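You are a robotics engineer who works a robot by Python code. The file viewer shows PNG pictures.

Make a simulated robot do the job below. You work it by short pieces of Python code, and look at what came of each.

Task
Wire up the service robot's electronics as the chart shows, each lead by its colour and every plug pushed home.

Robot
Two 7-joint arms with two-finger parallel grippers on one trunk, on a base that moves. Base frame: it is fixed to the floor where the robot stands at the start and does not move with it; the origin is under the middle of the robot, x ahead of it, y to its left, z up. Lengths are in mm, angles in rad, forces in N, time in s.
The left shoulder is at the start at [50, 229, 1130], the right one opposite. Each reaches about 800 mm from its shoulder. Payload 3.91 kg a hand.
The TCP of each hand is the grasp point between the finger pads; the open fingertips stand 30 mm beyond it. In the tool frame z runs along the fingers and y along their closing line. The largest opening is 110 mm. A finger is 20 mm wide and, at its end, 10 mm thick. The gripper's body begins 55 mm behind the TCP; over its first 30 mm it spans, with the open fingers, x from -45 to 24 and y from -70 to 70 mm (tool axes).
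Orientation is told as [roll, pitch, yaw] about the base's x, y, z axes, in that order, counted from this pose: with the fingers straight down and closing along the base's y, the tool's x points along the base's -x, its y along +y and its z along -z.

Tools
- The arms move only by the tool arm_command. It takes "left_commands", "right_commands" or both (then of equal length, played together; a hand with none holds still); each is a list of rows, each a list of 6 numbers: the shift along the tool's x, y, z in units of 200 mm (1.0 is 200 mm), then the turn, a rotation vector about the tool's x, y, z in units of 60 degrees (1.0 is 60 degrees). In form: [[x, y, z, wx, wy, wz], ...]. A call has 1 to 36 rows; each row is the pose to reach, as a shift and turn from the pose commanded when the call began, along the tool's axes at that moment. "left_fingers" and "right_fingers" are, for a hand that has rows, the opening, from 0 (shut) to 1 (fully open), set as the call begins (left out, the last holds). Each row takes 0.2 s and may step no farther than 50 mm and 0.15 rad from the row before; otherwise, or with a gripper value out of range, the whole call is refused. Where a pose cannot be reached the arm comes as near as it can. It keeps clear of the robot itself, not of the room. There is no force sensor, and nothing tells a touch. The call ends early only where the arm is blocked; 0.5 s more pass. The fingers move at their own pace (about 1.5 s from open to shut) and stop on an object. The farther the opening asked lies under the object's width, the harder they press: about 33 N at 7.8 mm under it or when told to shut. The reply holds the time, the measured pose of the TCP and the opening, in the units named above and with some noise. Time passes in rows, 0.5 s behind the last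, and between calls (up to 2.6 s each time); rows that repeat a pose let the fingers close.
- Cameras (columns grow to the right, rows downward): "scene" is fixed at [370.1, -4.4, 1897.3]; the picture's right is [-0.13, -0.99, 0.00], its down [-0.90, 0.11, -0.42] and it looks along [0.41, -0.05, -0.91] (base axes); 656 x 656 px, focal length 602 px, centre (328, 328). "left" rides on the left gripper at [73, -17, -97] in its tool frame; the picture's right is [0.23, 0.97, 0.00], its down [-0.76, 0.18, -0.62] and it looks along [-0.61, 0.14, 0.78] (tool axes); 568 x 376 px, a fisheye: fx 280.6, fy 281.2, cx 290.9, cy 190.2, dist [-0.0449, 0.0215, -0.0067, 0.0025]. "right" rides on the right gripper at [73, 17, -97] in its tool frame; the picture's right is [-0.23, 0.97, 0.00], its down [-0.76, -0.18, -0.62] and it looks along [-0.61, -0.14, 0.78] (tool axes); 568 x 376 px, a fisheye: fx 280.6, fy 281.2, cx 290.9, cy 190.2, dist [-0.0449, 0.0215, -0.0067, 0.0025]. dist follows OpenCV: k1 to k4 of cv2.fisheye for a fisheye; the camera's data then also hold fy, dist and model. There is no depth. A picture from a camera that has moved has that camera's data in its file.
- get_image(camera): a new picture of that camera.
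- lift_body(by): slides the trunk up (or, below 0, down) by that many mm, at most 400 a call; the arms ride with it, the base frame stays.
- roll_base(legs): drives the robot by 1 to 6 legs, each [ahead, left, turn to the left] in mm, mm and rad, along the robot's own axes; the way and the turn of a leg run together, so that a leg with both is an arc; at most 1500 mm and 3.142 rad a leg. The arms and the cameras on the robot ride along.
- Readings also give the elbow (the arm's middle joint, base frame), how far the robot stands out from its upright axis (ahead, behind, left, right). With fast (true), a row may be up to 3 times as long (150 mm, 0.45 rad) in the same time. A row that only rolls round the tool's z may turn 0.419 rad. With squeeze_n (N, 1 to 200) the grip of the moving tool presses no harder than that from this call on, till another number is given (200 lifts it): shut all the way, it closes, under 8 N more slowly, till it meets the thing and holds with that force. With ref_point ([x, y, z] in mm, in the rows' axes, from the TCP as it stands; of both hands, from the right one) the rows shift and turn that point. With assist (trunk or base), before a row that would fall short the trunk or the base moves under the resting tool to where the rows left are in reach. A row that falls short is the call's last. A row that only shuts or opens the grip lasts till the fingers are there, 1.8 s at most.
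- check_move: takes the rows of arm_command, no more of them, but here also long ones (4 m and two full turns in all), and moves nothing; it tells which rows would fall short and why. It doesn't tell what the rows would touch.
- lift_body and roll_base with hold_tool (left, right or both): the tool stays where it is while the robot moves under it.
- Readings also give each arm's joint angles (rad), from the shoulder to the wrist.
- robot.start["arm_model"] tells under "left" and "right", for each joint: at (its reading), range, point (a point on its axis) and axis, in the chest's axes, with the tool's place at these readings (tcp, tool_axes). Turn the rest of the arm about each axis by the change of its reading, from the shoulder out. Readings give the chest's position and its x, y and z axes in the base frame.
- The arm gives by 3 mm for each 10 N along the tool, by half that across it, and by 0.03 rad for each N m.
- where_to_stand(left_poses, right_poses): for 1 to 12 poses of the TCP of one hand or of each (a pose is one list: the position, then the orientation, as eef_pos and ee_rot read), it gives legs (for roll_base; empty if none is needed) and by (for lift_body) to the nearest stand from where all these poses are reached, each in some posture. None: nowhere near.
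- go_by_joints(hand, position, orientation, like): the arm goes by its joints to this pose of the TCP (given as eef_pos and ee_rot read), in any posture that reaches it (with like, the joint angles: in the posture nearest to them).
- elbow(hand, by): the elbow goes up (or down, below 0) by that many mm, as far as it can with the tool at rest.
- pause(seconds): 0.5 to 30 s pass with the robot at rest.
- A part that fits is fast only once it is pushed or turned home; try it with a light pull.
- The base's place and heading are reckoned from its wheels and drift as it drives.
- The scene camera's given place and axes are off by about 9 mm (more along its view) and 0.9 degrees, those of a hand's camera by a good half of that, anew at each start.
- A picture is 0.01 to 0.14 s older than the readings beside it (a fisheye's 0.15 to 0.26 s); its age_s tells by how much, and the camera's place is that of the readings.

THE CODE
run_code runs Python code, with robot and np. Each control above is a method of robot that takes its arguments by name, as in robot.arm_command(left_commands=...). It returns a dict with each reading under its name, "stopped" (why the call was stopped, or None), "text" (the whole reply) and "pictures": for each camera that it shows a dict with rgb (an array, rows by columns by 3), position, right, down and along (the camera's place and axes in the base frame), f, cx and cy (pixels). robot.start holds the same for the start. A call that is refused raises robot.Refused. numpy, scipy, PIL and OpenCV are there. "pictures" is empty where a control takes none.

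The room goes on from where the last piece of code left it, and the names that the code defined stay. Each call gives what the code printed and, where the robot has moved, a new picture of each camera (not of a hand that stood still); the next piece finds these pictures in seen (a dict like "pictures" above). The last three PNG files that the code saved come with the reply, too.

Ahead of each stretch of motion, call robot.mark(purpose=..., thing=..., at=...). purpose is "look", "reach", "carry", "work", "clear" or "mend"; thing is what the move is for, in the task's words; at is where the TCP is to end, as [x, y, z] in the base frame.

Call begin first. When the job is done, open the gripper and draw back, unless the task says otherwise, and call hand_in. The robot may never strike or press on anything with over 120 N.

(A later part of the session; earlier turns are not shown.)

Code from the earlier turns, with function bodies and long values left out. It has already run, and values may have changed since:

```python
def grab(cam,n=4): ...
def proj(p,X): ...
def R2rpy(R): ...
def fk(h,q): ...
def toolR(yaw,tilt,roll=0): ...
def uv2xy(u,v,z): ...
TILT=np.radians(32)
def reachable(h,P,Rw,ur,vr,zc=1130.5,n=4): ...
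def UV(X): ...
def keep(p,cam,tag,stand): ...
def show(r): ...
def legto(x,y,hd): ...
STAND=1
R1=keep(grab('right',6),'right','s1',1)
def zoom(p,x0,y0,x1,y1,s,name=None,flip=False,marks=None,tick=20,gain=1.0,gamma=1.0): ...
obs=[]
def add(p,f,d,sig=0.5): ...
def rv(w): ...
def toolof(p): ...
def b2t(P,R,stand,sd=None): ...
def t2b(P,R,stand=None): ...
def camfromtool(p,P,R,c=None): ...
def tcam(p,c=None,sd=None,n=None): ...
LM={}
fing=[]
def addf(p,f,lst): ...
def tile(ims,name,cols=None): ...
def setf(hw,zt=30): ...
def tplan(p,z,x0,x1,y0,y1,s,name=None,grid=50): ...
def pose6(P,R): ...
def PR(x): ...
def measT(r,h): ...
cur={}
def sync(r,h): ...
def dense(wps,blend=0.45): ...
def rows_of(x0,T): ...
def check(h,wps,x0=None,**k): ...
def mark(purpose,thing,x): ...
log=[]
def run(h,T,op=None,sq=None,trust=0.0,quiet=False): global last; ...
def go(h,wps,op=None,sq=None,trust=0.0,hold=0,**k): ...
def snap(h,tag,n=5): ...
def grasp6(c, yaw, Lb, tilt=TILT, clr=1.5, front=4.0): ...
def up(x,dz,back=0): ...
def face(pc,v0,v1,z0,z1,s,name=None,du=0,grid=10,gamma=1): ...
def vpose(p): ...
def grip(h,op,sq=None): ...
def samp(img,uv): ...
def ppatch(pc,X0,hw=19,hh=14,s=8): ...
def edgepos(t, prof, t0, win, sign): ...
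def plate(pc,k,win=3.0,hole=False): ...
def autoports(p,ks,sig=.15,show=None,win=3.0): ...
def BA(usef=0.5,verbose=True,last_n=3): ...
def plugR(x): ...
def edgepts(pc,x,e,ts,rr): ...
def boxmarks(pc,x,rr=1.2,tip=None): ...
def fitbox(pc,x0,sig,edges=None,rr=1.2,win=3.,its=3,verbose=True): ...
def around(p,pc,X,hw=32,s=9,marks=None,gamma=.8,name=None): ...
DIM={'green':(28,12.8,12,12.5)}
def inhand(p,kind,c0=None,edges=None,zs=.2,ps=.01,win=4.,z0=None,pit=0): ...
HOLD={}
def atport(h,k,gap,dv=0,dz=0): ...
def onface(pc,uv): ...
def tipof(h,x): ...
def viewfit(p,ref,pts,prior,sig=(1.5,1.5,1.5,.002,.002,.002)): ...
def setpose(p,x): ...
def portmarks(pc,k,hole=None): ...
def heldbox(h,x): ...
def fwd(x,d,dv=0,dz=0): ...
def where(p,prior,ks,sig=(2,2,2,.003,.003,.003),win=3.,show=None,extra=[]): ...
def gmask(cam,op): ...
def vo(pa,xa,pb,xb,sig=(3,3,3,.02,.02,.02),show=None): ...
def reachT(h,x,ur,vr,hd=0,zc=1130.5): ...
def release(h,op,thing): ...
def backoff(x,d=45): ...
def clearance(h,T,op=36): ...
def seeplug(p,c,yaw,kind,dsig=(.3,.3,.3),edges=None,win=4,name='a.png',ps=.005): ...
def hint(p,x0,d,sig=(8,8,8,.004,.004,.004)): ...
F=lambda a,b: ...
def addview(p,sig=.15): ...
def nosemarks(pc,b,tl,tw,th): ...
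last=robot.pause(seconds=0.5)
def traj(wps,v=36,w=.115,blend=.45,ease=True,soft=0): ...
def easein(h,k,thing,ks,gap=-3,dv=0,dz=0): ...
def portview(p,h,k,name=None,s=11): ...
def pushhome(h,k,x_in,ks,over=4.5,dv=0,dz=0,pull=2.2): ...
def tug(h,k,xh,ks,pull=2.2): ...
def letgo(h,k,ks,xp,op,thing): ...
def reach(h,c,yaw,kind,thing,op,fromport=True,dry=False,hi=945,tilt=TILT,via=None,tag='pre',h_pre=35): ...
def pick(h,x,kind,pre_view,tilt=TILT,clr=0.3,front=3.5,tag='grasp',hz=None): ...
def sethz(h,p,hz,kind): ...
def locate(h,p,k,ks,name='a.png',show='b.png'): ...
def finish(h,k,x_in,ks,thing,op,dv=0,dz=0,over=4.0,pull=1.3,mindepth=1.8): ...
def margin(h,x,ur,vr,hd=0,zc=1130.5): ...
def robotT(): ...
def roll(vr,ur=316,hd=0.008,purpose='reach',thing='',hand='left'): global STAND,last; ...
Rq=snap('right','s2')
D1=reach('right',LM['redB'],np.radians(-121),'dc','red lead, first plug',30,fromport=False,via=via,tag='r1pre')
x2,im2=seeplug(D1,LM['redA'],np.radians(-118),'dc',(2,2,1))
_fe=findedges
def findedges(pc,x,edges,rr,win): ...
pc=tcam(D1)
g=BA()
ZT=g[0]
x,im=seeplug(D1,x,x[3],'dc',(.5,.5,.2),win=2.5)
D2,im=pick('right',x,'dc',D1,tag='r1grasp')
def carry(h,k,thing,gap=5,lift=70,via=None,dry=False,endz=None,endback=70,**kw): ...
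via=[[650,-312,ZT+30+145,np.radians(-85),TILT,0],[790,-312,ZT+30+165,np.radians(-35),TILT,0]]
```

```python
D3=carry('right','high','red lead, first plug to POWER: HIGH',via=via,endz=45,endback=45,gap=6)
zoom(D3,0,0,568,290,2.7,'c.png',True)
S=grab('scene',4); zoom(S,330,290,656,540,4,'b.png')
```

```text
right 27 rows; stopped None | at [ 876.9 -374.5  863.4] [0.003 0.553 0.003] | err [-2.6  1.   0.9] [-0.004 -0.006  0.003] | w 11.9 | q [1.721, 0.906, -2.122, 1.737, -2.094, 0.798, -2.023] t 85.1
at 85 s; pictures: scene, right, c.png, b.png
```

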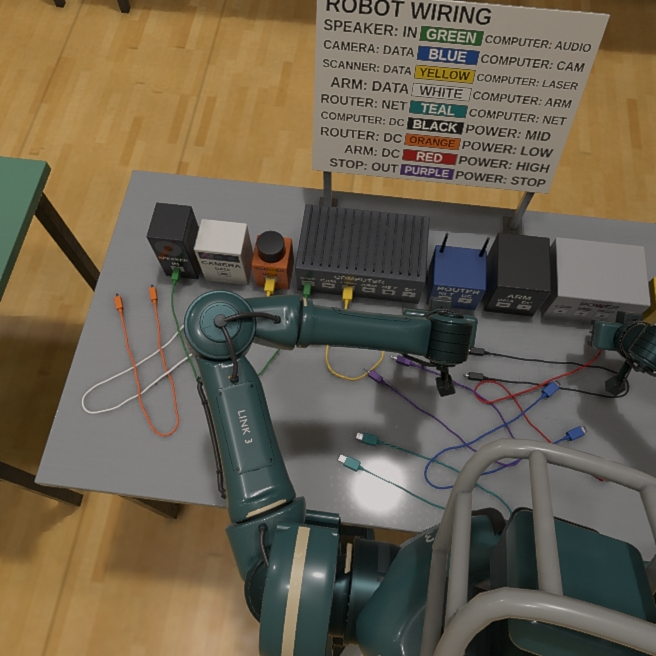

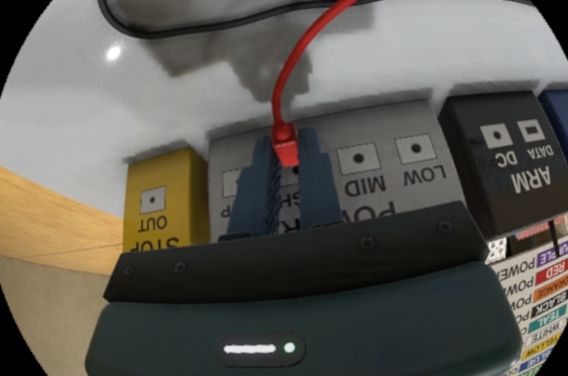

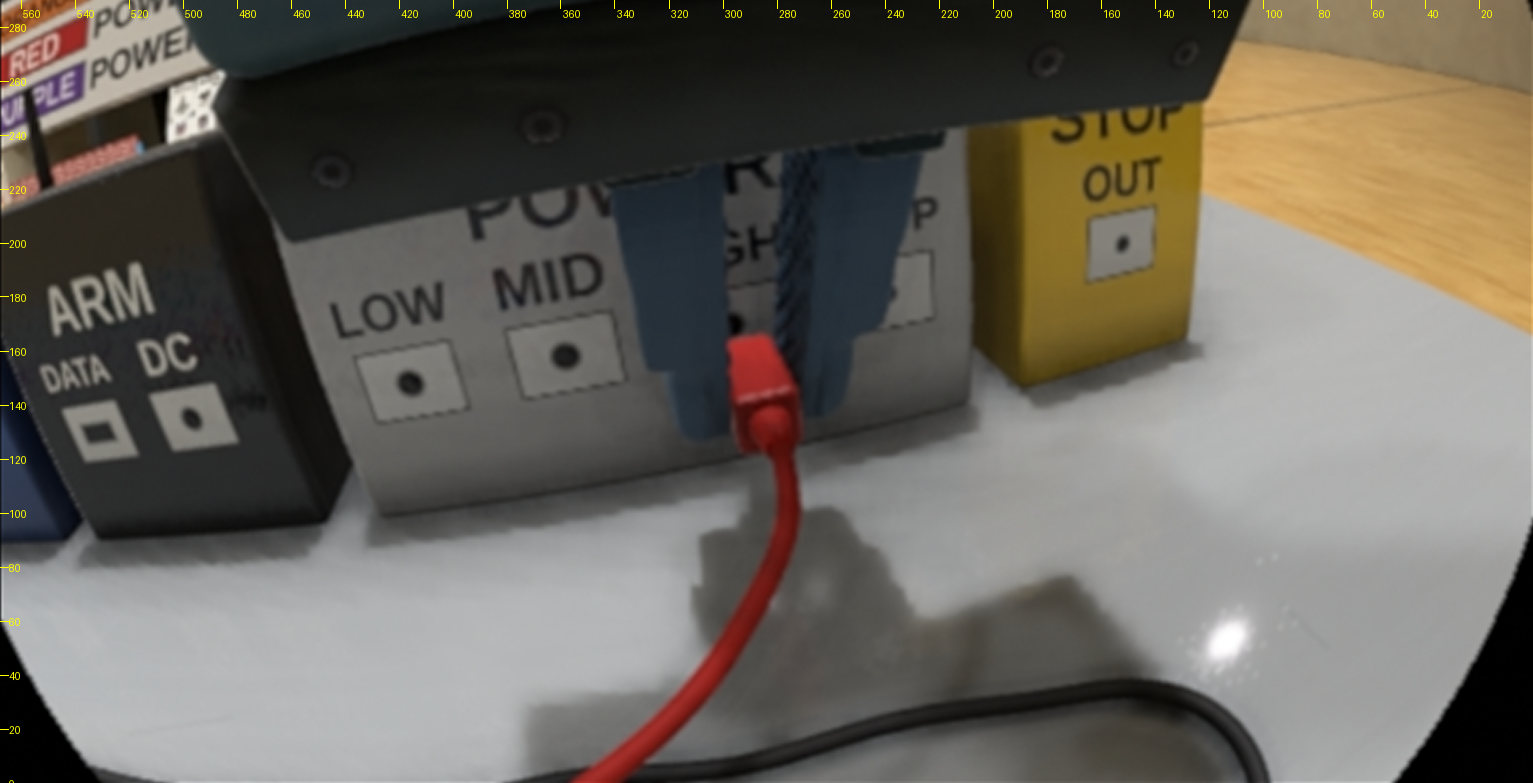

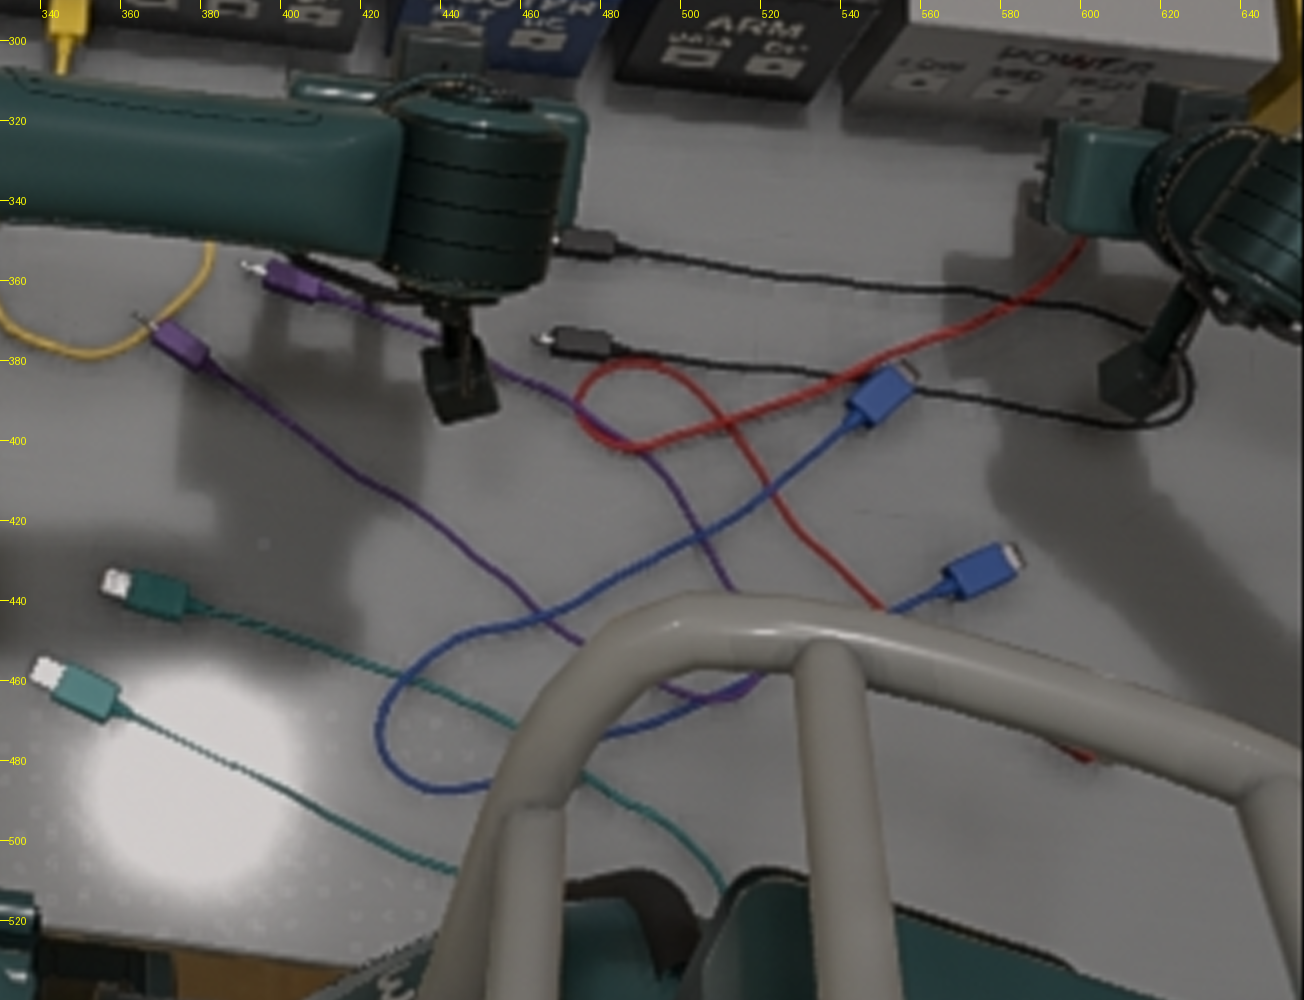

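```python
KS=['adata','adc','low*','mid*','out*']
xh=hint(D3,log[-1][2],dict(adata=F(99,432),adc=F(192,418),low=F(410,383),mid=F(566,356),out=F(1122,243)))
x=where(D3,xh,KS,sig=(4,4,4,.008,.008,.008),show='b.png'); addview(D3)
add(D3,F,dict(C_armL=(98,540),C_armR=(327,523),C_routR=(66,541)),.6)
g=BA(); ZT=g[0]
sethz('right',D2,31.4,'dc')
def refit(h,p,edges=None,ys=.3):
    "refit the held plug in another view, keeping its height in the hand"
    H=HOLD[h]; pc=tcam(p); t=vpose(p); P,R=PR(t); b=heldbox(h,t)
    if edges is None: edges={'ft':(-.1,.8),'rt':(-.7,.7),'lt':(-.8,.8),'rl':(-.7,.7),'rb':(-.9,-.6)} if h=='left' else {'ft':(-.8,.1),'rt':(-.7,.7),'Rt':(-.8,.8),'rR':(-.7,.7),'rb':(.6,.9)}
    x,m=fitbox(pc,b,[3,ys,.05,.002,.01,.003,.1,.1,.1],edges,win=2.5)
    c=R.T@(x[:3]-P); print('in tool',c.round(2),'was',H['c'].round(2),'pitch to tool',np.degrees(t[4]-x[4]).round(2))
    return dict(H,c=c,R=R.T@plugR(x)),around(p,pc,x[:3],32,11,boxmarks(pc,x,tip=DIM[H['kind']][3])+m,.6)
H2,im=refit('right',D3); 
x=where(D3,vpose(D3),KS,sig=(4,4,4,.008,.008,.008))
tile([im,portview(D3,'right','high')],'a.png'); print('tip-port',(tipof('right',x)-LM['P_high']).round(2))
```

```text
hint [-0.776 -0.063 -1.572  0.001 -0.     0.   ] [[0.2, -0.1], [0.0, -0.0], [-0.3, 0.0], [0.1, 0.1], [0.0, -0.1]]
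high_port [ 876.4  -374.72  861.98] [0.0064 0.553  0.0041] d [ 0.26 -0.16  0.16] adata(26.0x18.3 e-0.1,-0.0) adc(25.6x18.3 e0.1,-0.0) low(6.3x6.2 e-0.0,0.1) mid(6.3x6.1 e0.0,-0.0) out(4.2x4.2 e0.0,-0.0)
right s2 0.29 n [-0.593  0.601  0.601 -0.     0.001  0.   ] []
right r1pre 0.08 n [ 1.48   0.171 -0.555  0.    -0.001  0.   ] []
right high_port 0.22 n [-0.348 -0.443  0.34  -0.    -0.     0.   ] []
left [ 2.7 -0.5 -1. ] [-0.0017 -0.0057  0.0058] +- [0.3 0.2 0.3] [0.0009 0.0017 0.0012]
right [ 2.6  2.  -6. ] [ 0.0035 -0.0099 -0.0014] +- [0.3 0.3 0.4] [0.0014 0.0019 0.0015]
[-4.788 -1.517  0.003] g [798.3106 837.0875 920.584   -0.0072  40.0881   2.0501] [0.422 0.356 1.28  0.002 0.062 0.326]
box [ 600.66 -323.65  804.3 ] [ 0.003 -0.007 -0.007] [27.93 12.91 12.  ] | res ft:0.2 ft:-0.0 rt:-2.3 rt:-1.9 Rt:0.2 Rt:-1.1 rl:0.4 rl:1.3 rR:0.2 rR:-0.0
in tool [ 1.58  0.21 28.93] axis [-0.846 -0.     0.534] pitch to tool 32.25
box [ 890.66 -373.95  836.43] [0.004 0.005 0.004] [28.02 12.51 12.12] | res ft:0.1 ft:-0.7 rt:-0.3 rt:-0.0 Rt:-0.2 Rt:-0.4 rR:0.8 rR:0.2 rb:0.3 rb:0.3
in tool [ 1.59  0.08 28.92] was [ 1.58  0.21 28.93] pitch to tool 31.36
high_port [ 876.84 -374.23  861.9 ] [0.0051 0.5519 0.0041] d [-0.02 -0.04  0.01] adata(25.9x18.3 e-0.0,-0.0) adc(25.6x18.3 e0.0,-0.0) low(6.3x6.2 e0.0,0.0) mid(6.3x6.1 e-0.0,-0.0) out(4.2x4.2 e0.0,-0.0)
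tip-port [-9.02  0.84 -0.9 ]
at 85 s; pictures: b.png, a.png
```

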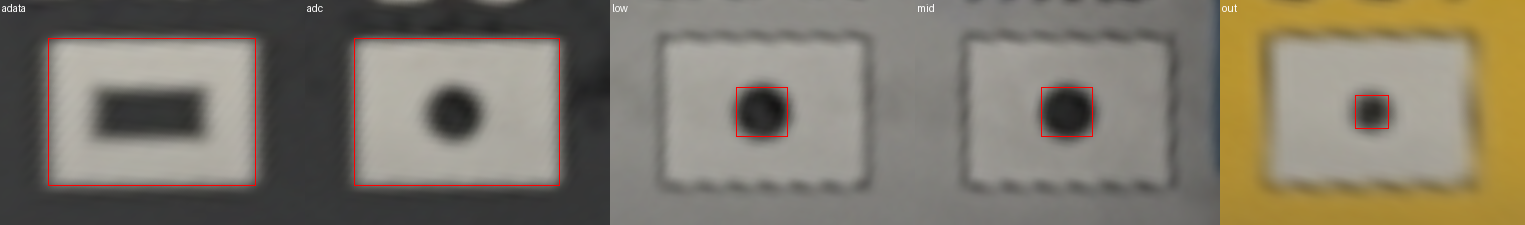

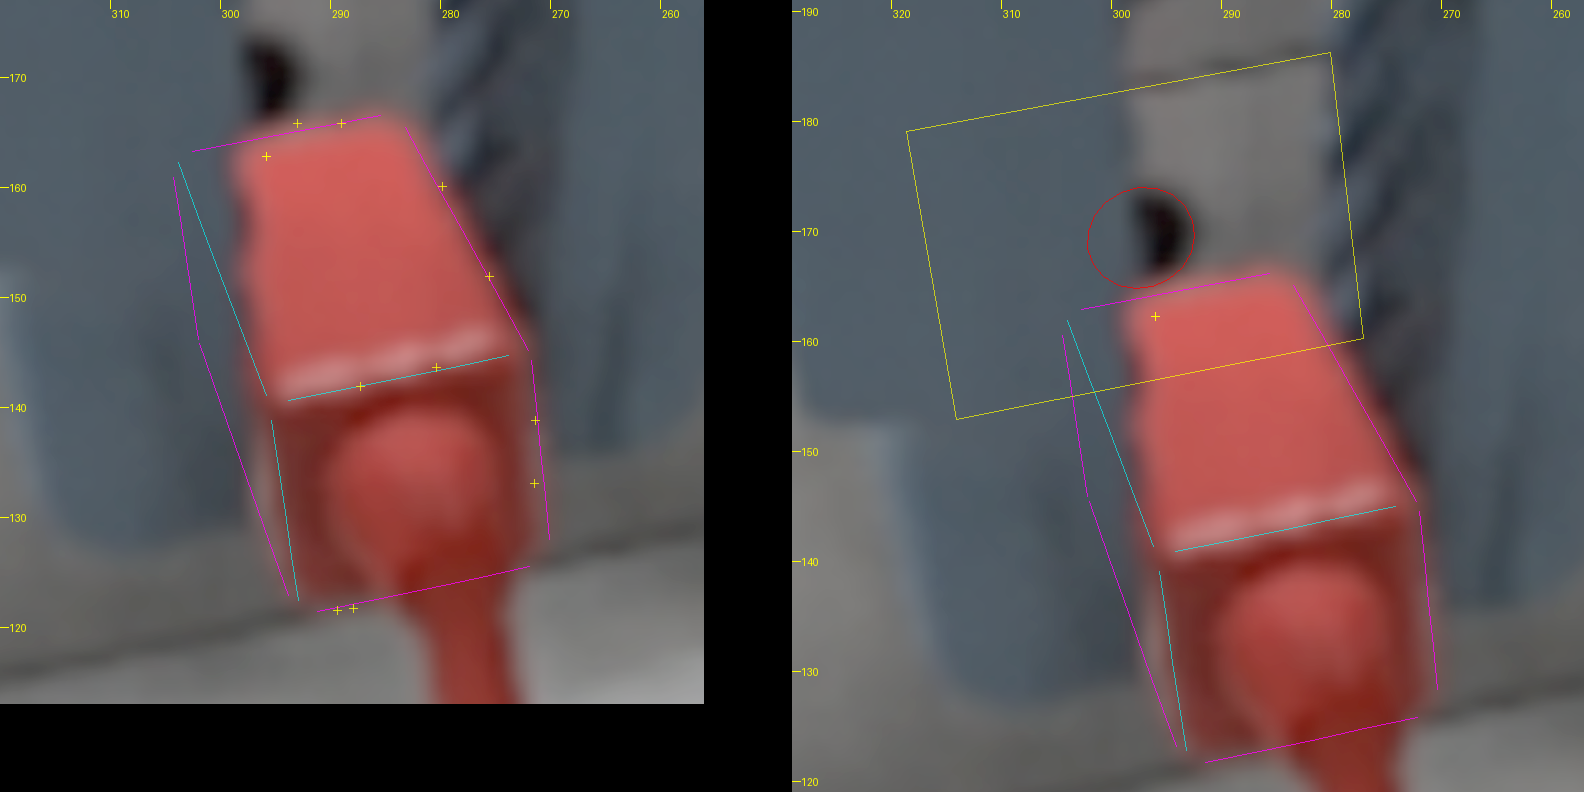

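```python
HOLD['right']=dict(H2,R=toolR(0,np.radians(31.8)).T); cur['right']=x.copy()
D4,x4=easein('right','high','red lead, first plug into POWER: HIGH',KS)
portview(D4,'right','high','a.png')
```

```text
right 7 rows; stopped None | at [ 887.2 -375.3  864.1] [ 0.012  0.551 -0.003] | err [-1.6 -0.4  1.6] [ 0.005 -0.004 -0.003] | w 11.8 | q [1.717, 0.881, -2.117, 1.688, -2.058, 0.789, -2.068] t 86.7
high_in [ 887.09 -374.38  863.78] [ 0.013   0.5529 -0.0029] d [-0.91  0.73  0.48] adata(25.9x18.2 e-0.0,-0.0) adc(25.6x18.2 e0.0,-0.0) low(6.4x6.3 e-0.0,0.1) mid(6.3x6.2 e0.0,0.0) out(4.2x4.2 e-0.0,-0.0)
tip-port [1.24 0.69 1.2 ] off aim [-1.708  0.522  1.275  0.006 -0.002 -0.003]
at 87 s; pictures: scene, right, a.png
```

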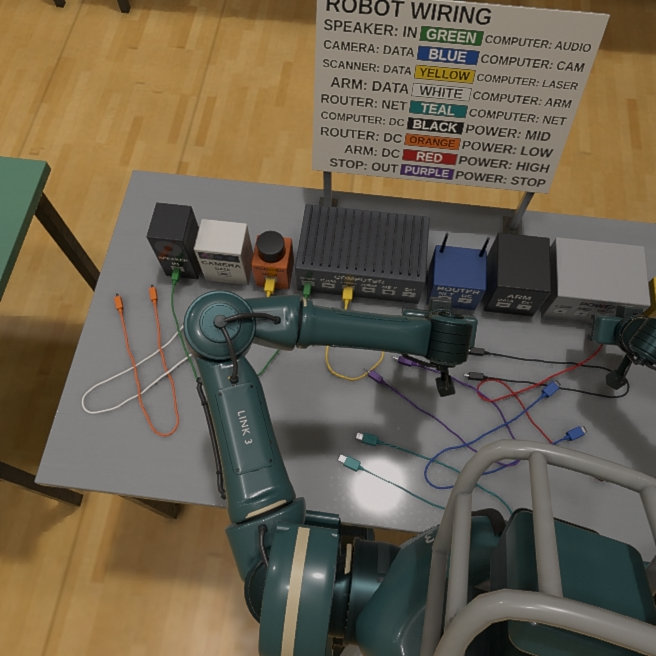

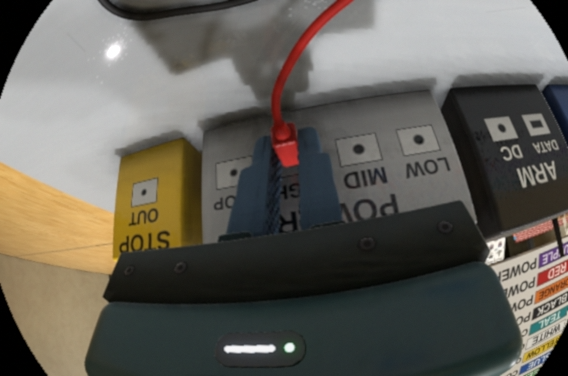

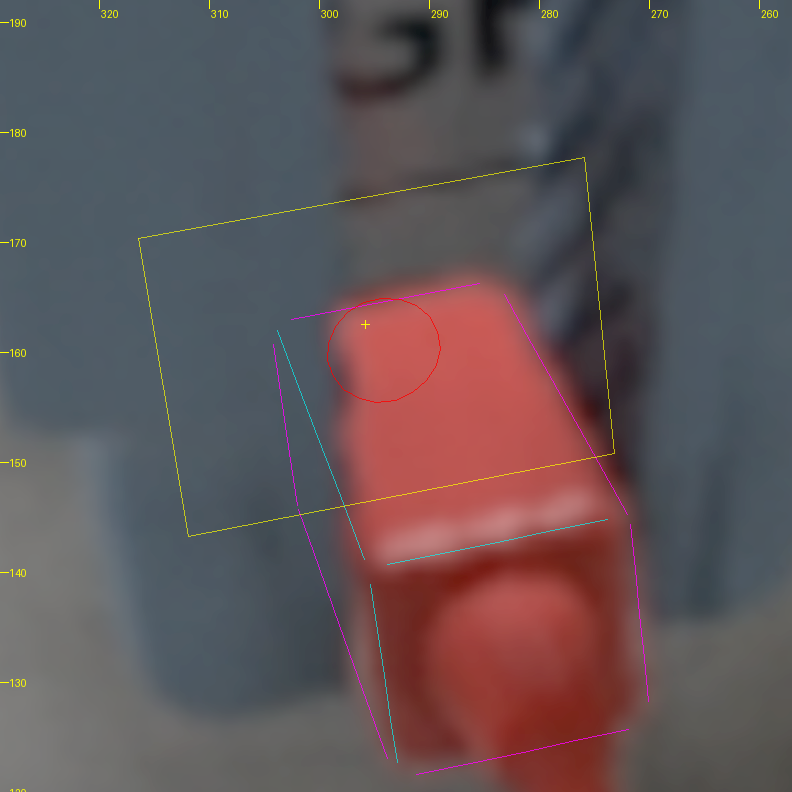

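```python
def probe(h,k,ks,xprev,d=3,dv=0,dz=0):
    Tt=fwd(cur[h],d,dv,dz); go(h,[Tt],v=3,trust=1,soft=2)
    p=snap(h,k+'_probe',3); x=where(p,fwd(xprev,d*.7),ks,sig=(3,3,3,.008,.008,.008))
    print('tip-port',(tipof(h,x)-LM['P_'+k]).round(2),'moved',(x-xprev).round(3),'off aim',(x-Tt).round(3)); return p,x
D5,x5=probe('right','high',KS,x4,3,-.3,-.4)
portview(D5,'right','high','a.png')
```

```text
right 5 rows; stopped None | at [ 887.6 -374.9  865.7] [ 0.014  0.553 -0.002] | err [-4.2  0.3  3.6] [ 0.006 -0.002 -0.002] | w 11.8 | q [1.716, 0.878, -2.117, 1.681, -2.053, 0.784, -2.075] t 87.9
high_probe [ 888.38 -374.51  863.76] [ 0.015   0.5527 -0.002 ] d [-0.8  -0.15 -0.02] adata(25.9x18.3 e-0.0,-0.0) adc(25.6x18.3 e0.0,-0.0) low(6.3x6.3 e-0.0,0.0) mid(6.4x6.2 e0.0,-0.0) out(4.2x4.2 e-0.0,-0.0)
tip-port [2.53 0.65 1.17] moved [ 1.298 -0.132 -0.02   0.002 -0.     0.001] off aim [-3.412  0.668  1.655  0.008 -0.002 -0.002]
at 88 s; pictures: scene, a.png
```

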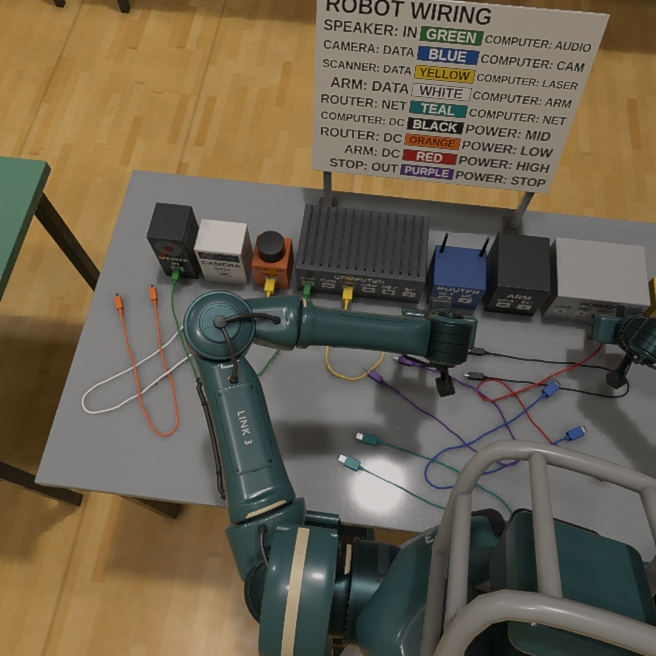

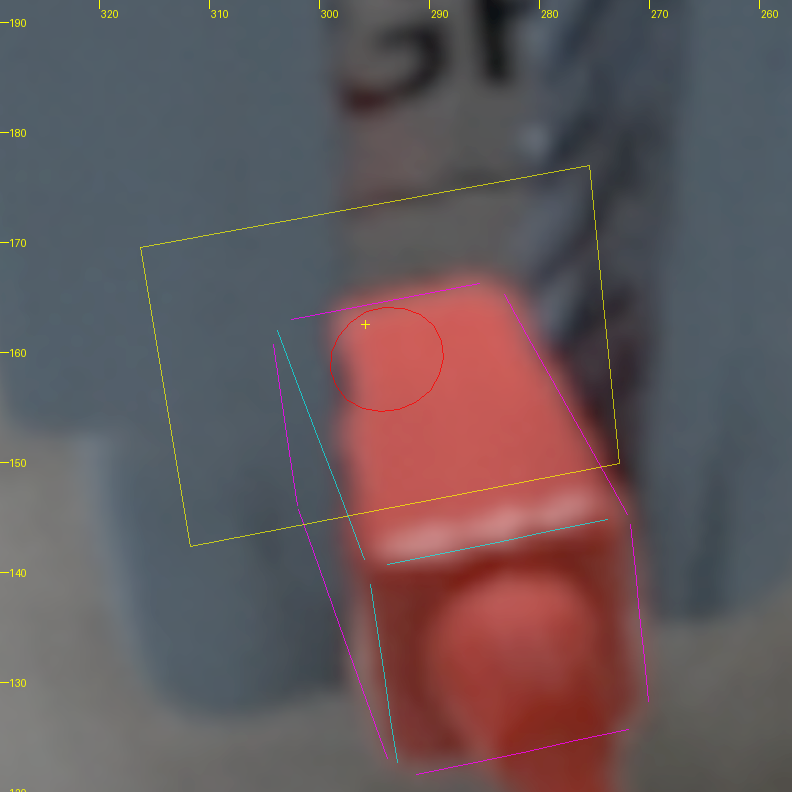

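```python
sethz('right',D2,32.4,'dc'); H2,im=refit('right',D3); HOLD['right']=dict(H2,R=toolR(0,np.radians(31.8)).T)
print('now',(tipof('right',x5)-LM['P_high']).round(2))
D6,x6=pushhome('right','high',x5,KS,over=4.5,dv=.6,dz=1.4)
portview(D6,'right','high','a.png')
```

```text
box [ 602.72 -323.9   804.32] [ 0.007 -0.006 -0.007] [27.94 13.1  12.  ] | res ft:0.2 ft:-0.0 rt:-2.1 rt:-1.6 Rt:0.2 Rt:-1.0 rl:0.6 rl:1.3 rR:0.1 rR:-0.0
in tool [ 0.35 -0.11 30.85] axis [-0.846 -0.     0.533] pitch to tool 32.18
box [ 892.41 -374.32  835.46] [0.005 0.012 0.004] [28.03 12.51 12.21] | res ft:0.0 ft:-0.7 rt:-0.3 rt:-0.1 Rt:-0.2 Rt:-0.3 rR:0.8 rR:0.2 rb:0.5 rb:0.4
in tool [ 0.6  -0.27 30.69] was [ 0.35 -0.11 30.85] pitch to tool 30.94
now [4.31 0.33 0.19]
right 5 rows; stopped None | at [ 895.  -374.7  865.2] [ 0.015  0.546 -0.003] | err [-3.  -0.1  1.7] [ 0.008 -0.009 -0.003] | w 11.8 | q [1.714, 0.862, -2.112, 1.651, -2.025, 0.782, -2.098] t 89.0
high_home [ 893.48 -374.62  863.74] [ 0.0161  0.5552 -0.0012] d [-0.03  0.55  1.64] adata(25.9x18.2 e-0.0,-0.0) adc(25.6x18.2 e0.0,-0.1) low(6.4x6.2 e-0.0,0.0) mid(6.3x6.2 e0.0,0.1) out(4.2x4.2 e-0.0,-0.1)
HOME tip-port [9.48 0.29 0.27] held back [ 4.525  0.082 -0.237 -0.009 -0.     0.001]
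at 89 s; pictures: scene, right, a.png
```

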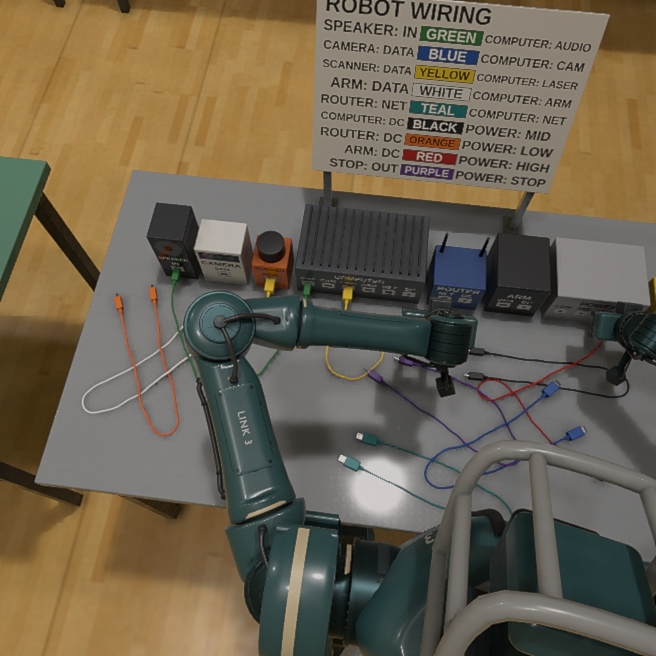

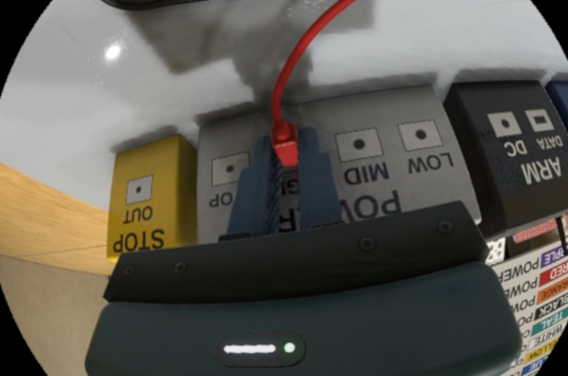

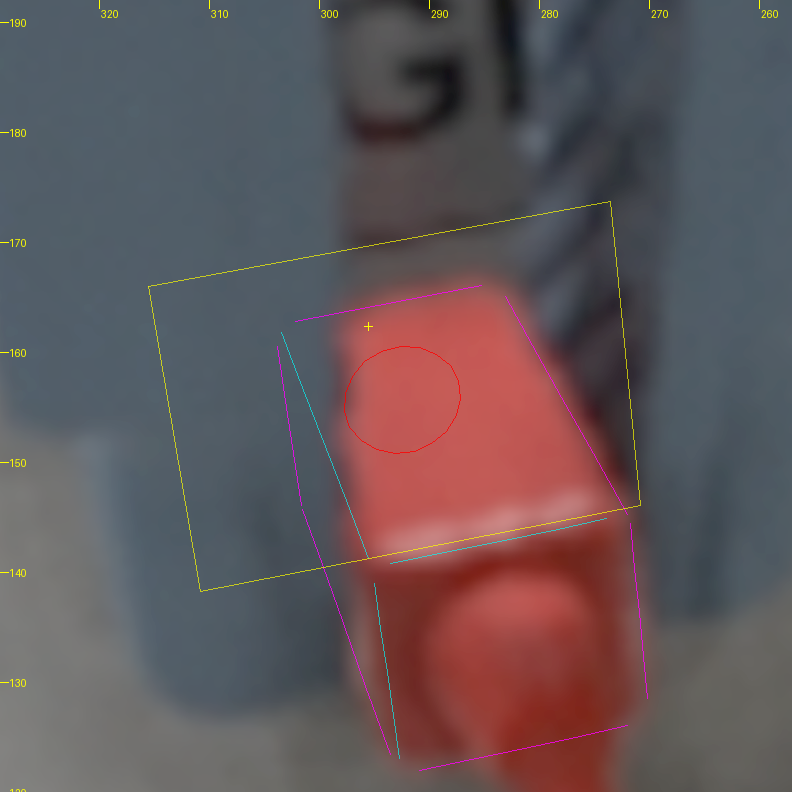

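```python
p2,xp=tug('right','high',x6,KS,1.2)
if (tipof('right',xp)-tipof('right',x6))[0]>-.5:
    im0=portview(p2,'right','high',s=10); p3,im=letgo('right','high',KS,xp,26,'red lead, first plug'); tile([im0,im],'a.png')
S=keep(grab('scene',6),'scene','s3',STAND); tplan(S,ZT+4,520,900,-480,120,2.5,'b.png',50)
```

```text
right 4 rows; stopped None | at [ 894.8 -374.6  864.9] [ 0.012  0.555 -0.004] | err [ 2.5 -0.   1.4] [ 0.005 -0.    -0.004] | w 11.8 | q [1.712, 0.869, -2.112, 1.667, -2.051, 0.784, -2.077] t 89.9
high_pull [ 893.63 -374.46  863.72] [ 0.0141  0.5552 -0.0041] d [ 0.15  0.15 -0.02] adata(25.9x18.2 e-0.0,-0.0) adc(25.6x18.2 e0.0,-0.0) low(6.4x6.2 e0.0,0.1) mid(6.3x6.2 e-0.0,0.0) out(4.2x4.2 e-0.0,-0.0)
PULL tip-port [9.62 0.28 0.24] moved [ 0.15 -0.   -0.02] cmd-actual [-1.347 -0.113 -0.217 -0.007 -0.     0.004]
right 1 rows; stopped None | at [ 892.9 -375.5  865.3] [ 0.01   0.555 -0.004] | err [ 0.6 -0.9  1.8] [ 0.003 -0.    -0.004] | w 26.0 | q [1.712, 0.873, -2.112, 1.67, -2.054, 0.784, -2.075] t 90.5
high_free [ 892.42 -374.67  863.57] [ 0.0123  0.555  -0.0035] d [ 0.14 -0.1   0.07] adata(25.9x18.2 e-0.0,-0.0) adc(25.6x18.3 e0.0,-0.0) low(6.3x6.2 e-0.0,0.0) mid(6.3x6.2 e0.0,0.0) out(4.2x4.2 e-0.0,-0.0)
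sprang [-1.208 -0.208 -0.144 -0.002 -0.     0.001]
at 91 s; pictures: scene, right, a.png, b.png
```

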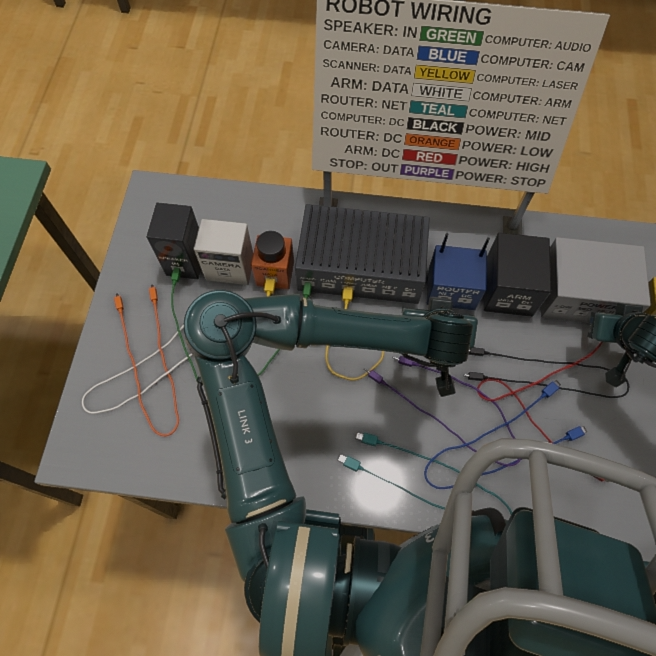

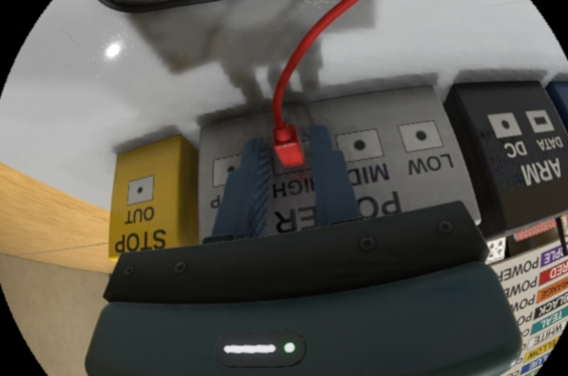

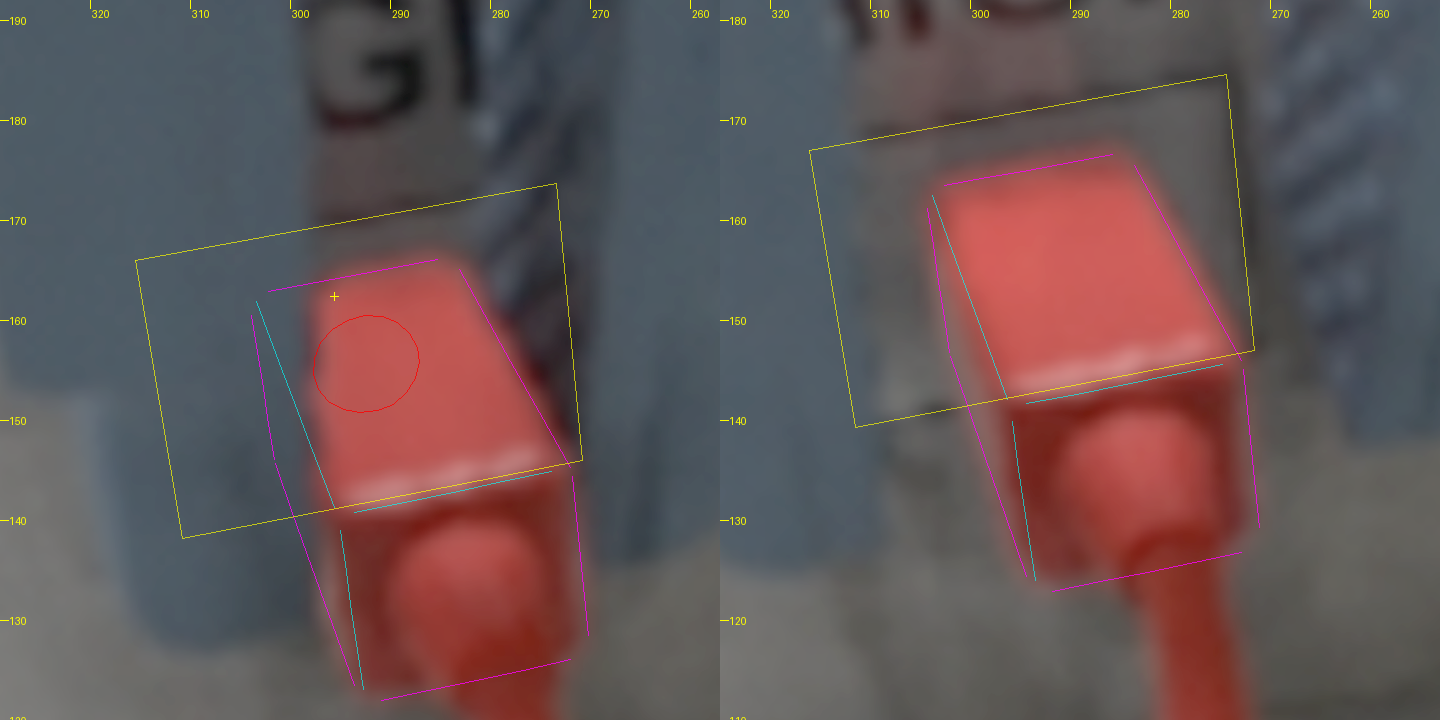

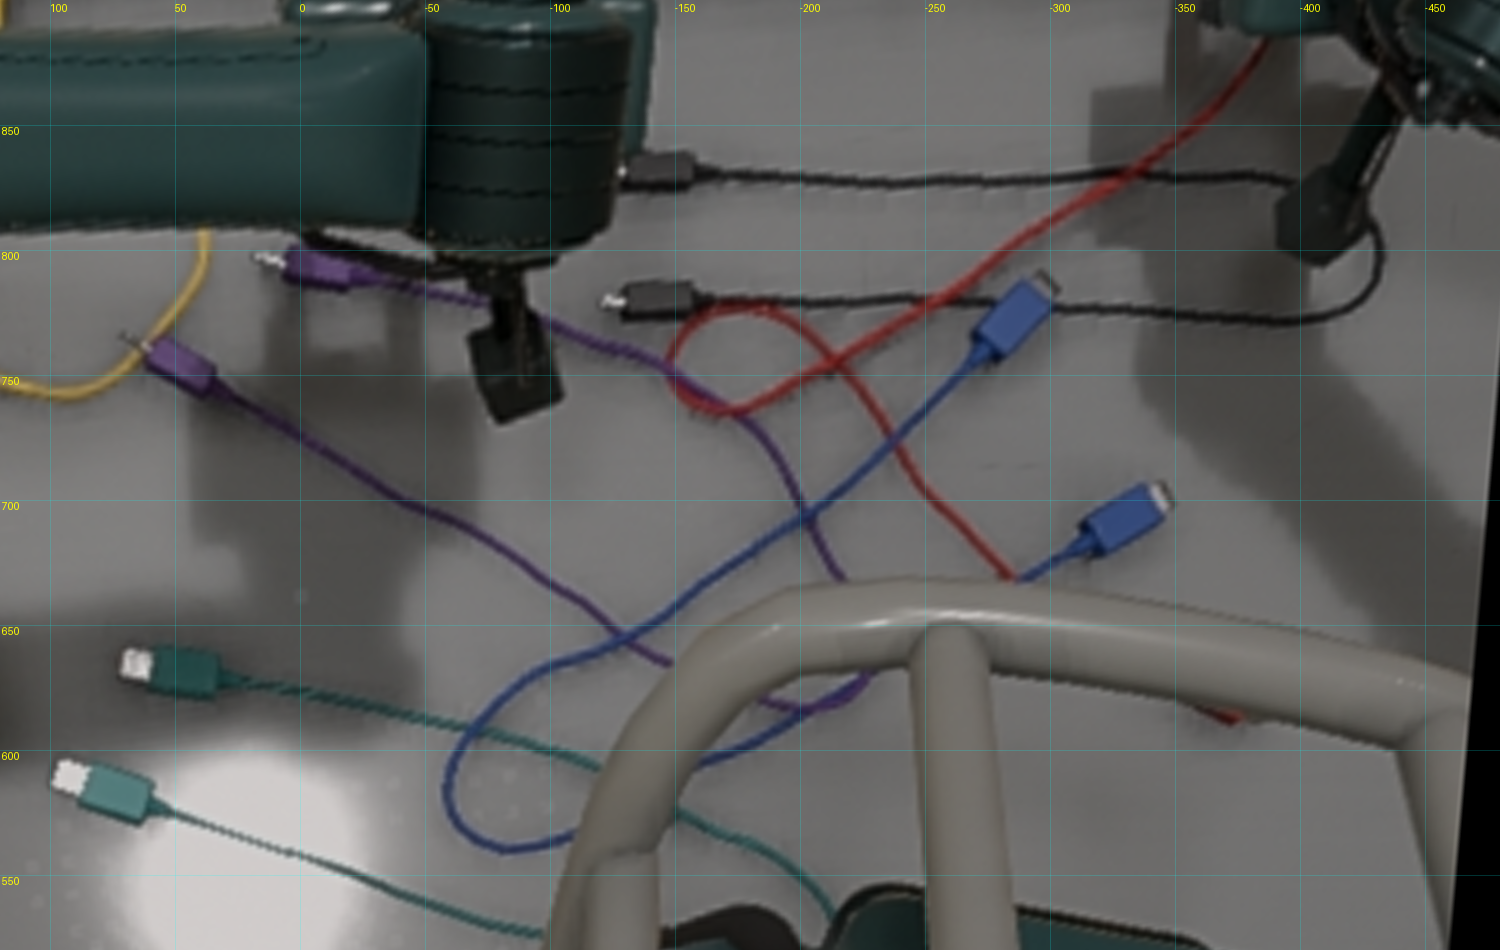

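```python
def go2(wl,wr,opl=None,opr=None,kl={},kr={},dry=False,delay={}):
    global last
    T={'left':traj([cur['left']]+wl,**kl),'right':traj([cur['right']]+wr,**kr)}
    for h,n in delay.items(): T[h]=np.vstack([cur[h]]*n+[T[h]])
    n=max(len(t) for t in T.values())
    for h in T: T[h]=np.vstack([T[h]]+[T[h][-1]]*(n-len(T[h])))
    kw={h+'_commands':rows_of(cur[h],T[h]) for h in T}
    if dry:
        print(n,robot.check_move(**kw)['text'])
        def seg(x): P,R=PR(x); return np.array([P+R@np.array(a) for a in[(0,0,20),(0,60,-80),(0,-60,-80),(73,0,-97),(0,0,-190)]])
        print('apart',[int(np.linalg.norm(seg(a)[:,None]-seg(b)[None],axis=2).min()) for a,b in zip(T['left'],T['right'])])
        for h in T: clearance(h,T[h])
        return
    if opl is not None: kw['left_fingers']=opl/110
    if opr is not None: kw['right_fingers']=opr/110
    r=robot.arm_command(**kw); last=r
    for h in T:
        m=sync(r,h); e=m-T[h][-1]; e[3]=(e[3]+np.pi)%(2*np.pi)-np.pi; cur[h]=T[h][-1]+e
        log.append((h,T[h][-1].copy(),m,r[h+'_joint angles'],r[h+'_gripper_width'],r['time_s']))
        print(h,n,'rows; stopped',r['stopped'],'| at',m[:3].round(1),m[3:].round(3),'| err',e[:3].round(1),e[3:].round(3),'| w',r[h+'_gripper_width'],'| q',r[h+'_joint angles'])
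    if r['stopped']: print(r['text'])
TB=np.radians(38)
Gb=grasp6((771.2,-284),np.radians(-43),28,TB,clr=4.5)
wl=[(cur['left']+up(Gb,120,20))/2+np.r_[0,0,10,0,0,0],up(Gb,85,15),up(Gb,35,8)]
parkR=np.array([715,-510,1000,np.radians(-10),TILT,0]); wr=[backoff(cur['right'],80),parkR]
go2(wl,wr,kl=dict(soft=3),dry=True,delay={'left':1})
```

```text
15 every row is in reach
apart [269, 253, 234, 216, 202, 194, 190, 192, 195, 203, 209, 214, 215, 215, 215]
to faces [119 121 124 111 115 120 124 129 132 133 118 117 117 117 117] | body over table 76 | tips [160 159 157 153 147 139 128 113  93  69  50  41  40  40  40]
to faces [ 15  32  55  77  99 121 142 178 999 999 999 999 999 999 999] | body over table 95 | tips [ 45  64  85 103 119 134 148 160 167 171 171 171 171 171 171]
at 91 s; pictures: scene
```

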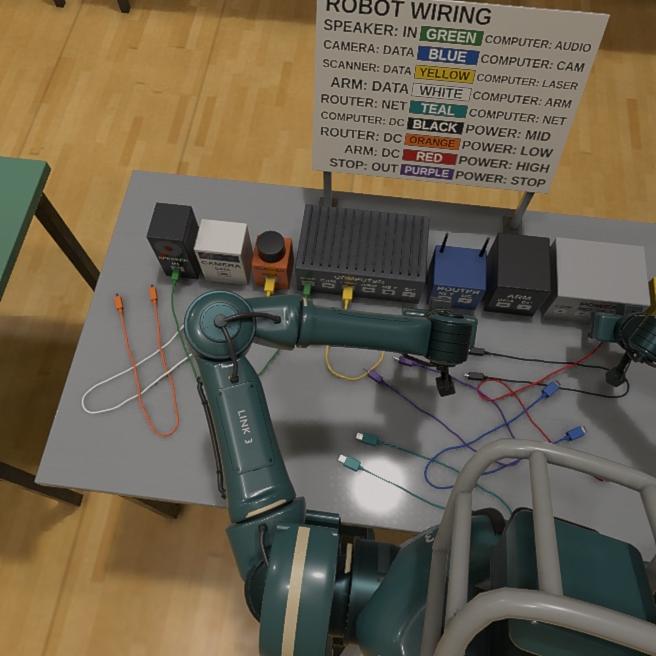

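```python
mark('reach','blue lead, first plug',Gb)
go2(wl,wr,opl=30,kl=dict(soft=3),delay={'left':1})
B1=snap('left','b1pre'); Rp1=snap('right','park')
pc=tcam(B1)
xB,mB=fitbox(pc,[692.5,-328,ZT+6,np.radians(-62),0,0,28,18,12],[3,3,.2,.1,.004,.004,2,2,1],win=5)
xA,mA=fitbox(pc,[771.2,-284,ZT+8,np.radians(-43),.1,0,28,18,12],[3,3,1.5,.1,.1,.15,.2,.2,.2],win=5,its=4)
tile([around(B1,pc,xA[:3],45,8,boxmarks(pc,xA,tip=11)+mA),around(B1,pc,xB[:3],45,8,boxmarks(pc,xB,tip=11)+mB)],'a.png')
zoom(B1,0,0,568,290,2.7,'b.png',True); zoom(Rp1,0,0,568,290,2.7,'c.png',True)
```

```text
left 15 rows; stopped None | at [ 753.9 -267.5  869.4] [-0.75   0.659  0.   ] | err [ 0.5 -0.1  1.8] [ 0.    -0.004  0.   ] | w 29.9 | q [1.564, -0.066, -1.909, 1.6, -2.255, 0.913, -1.89]
right 15 rows; stopped None | at [ 712.2 -510.4 1000. ] [-0.172  0.557  0.001] | err [-2.8 -0.4  0. ] [ 0.003 -0.002  0.001] | w 26.0 | q [2.147, 1.71, -1.976, 2.25, -1.897, 1.328, -2.398]
box [ 690.53 -329.09  804.32] [-1.055 -0.    -0.001] [28.47 17.53 14.08] | res ft:0.2 ft:-0.1 rt:-0.4 rt:0.1 rb:-0.1 rb:0.5 lt:0.3 lt:1.7 Rt:-0.3 Rt:0.1 lb:-1.1 lb:-0.2 rl:0.5 rl:0.7 rR:0.0 rR:0.0 fl:0.1 fl:0.0
box [ 767.81 -283.11  807.47] [-0.731  0.049  0.046] [28.07 17.84 16.47] | res ft:-0.2 ft:-0.0 rt:-0.5 rt:-0.2 rb:1.3 rb:1.2 lt:0.2 lt:-0.4 Rt:1.2 Rt:-0.6 Rb:-0.1 Rb:0.2 rl:-0.1 rl:-0.0 rR:-1.5 rR:1.0 fR:1.4 fR:-0.1
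at 94 s; pictures: scene, right, left, a.png, b.png, c.png
```

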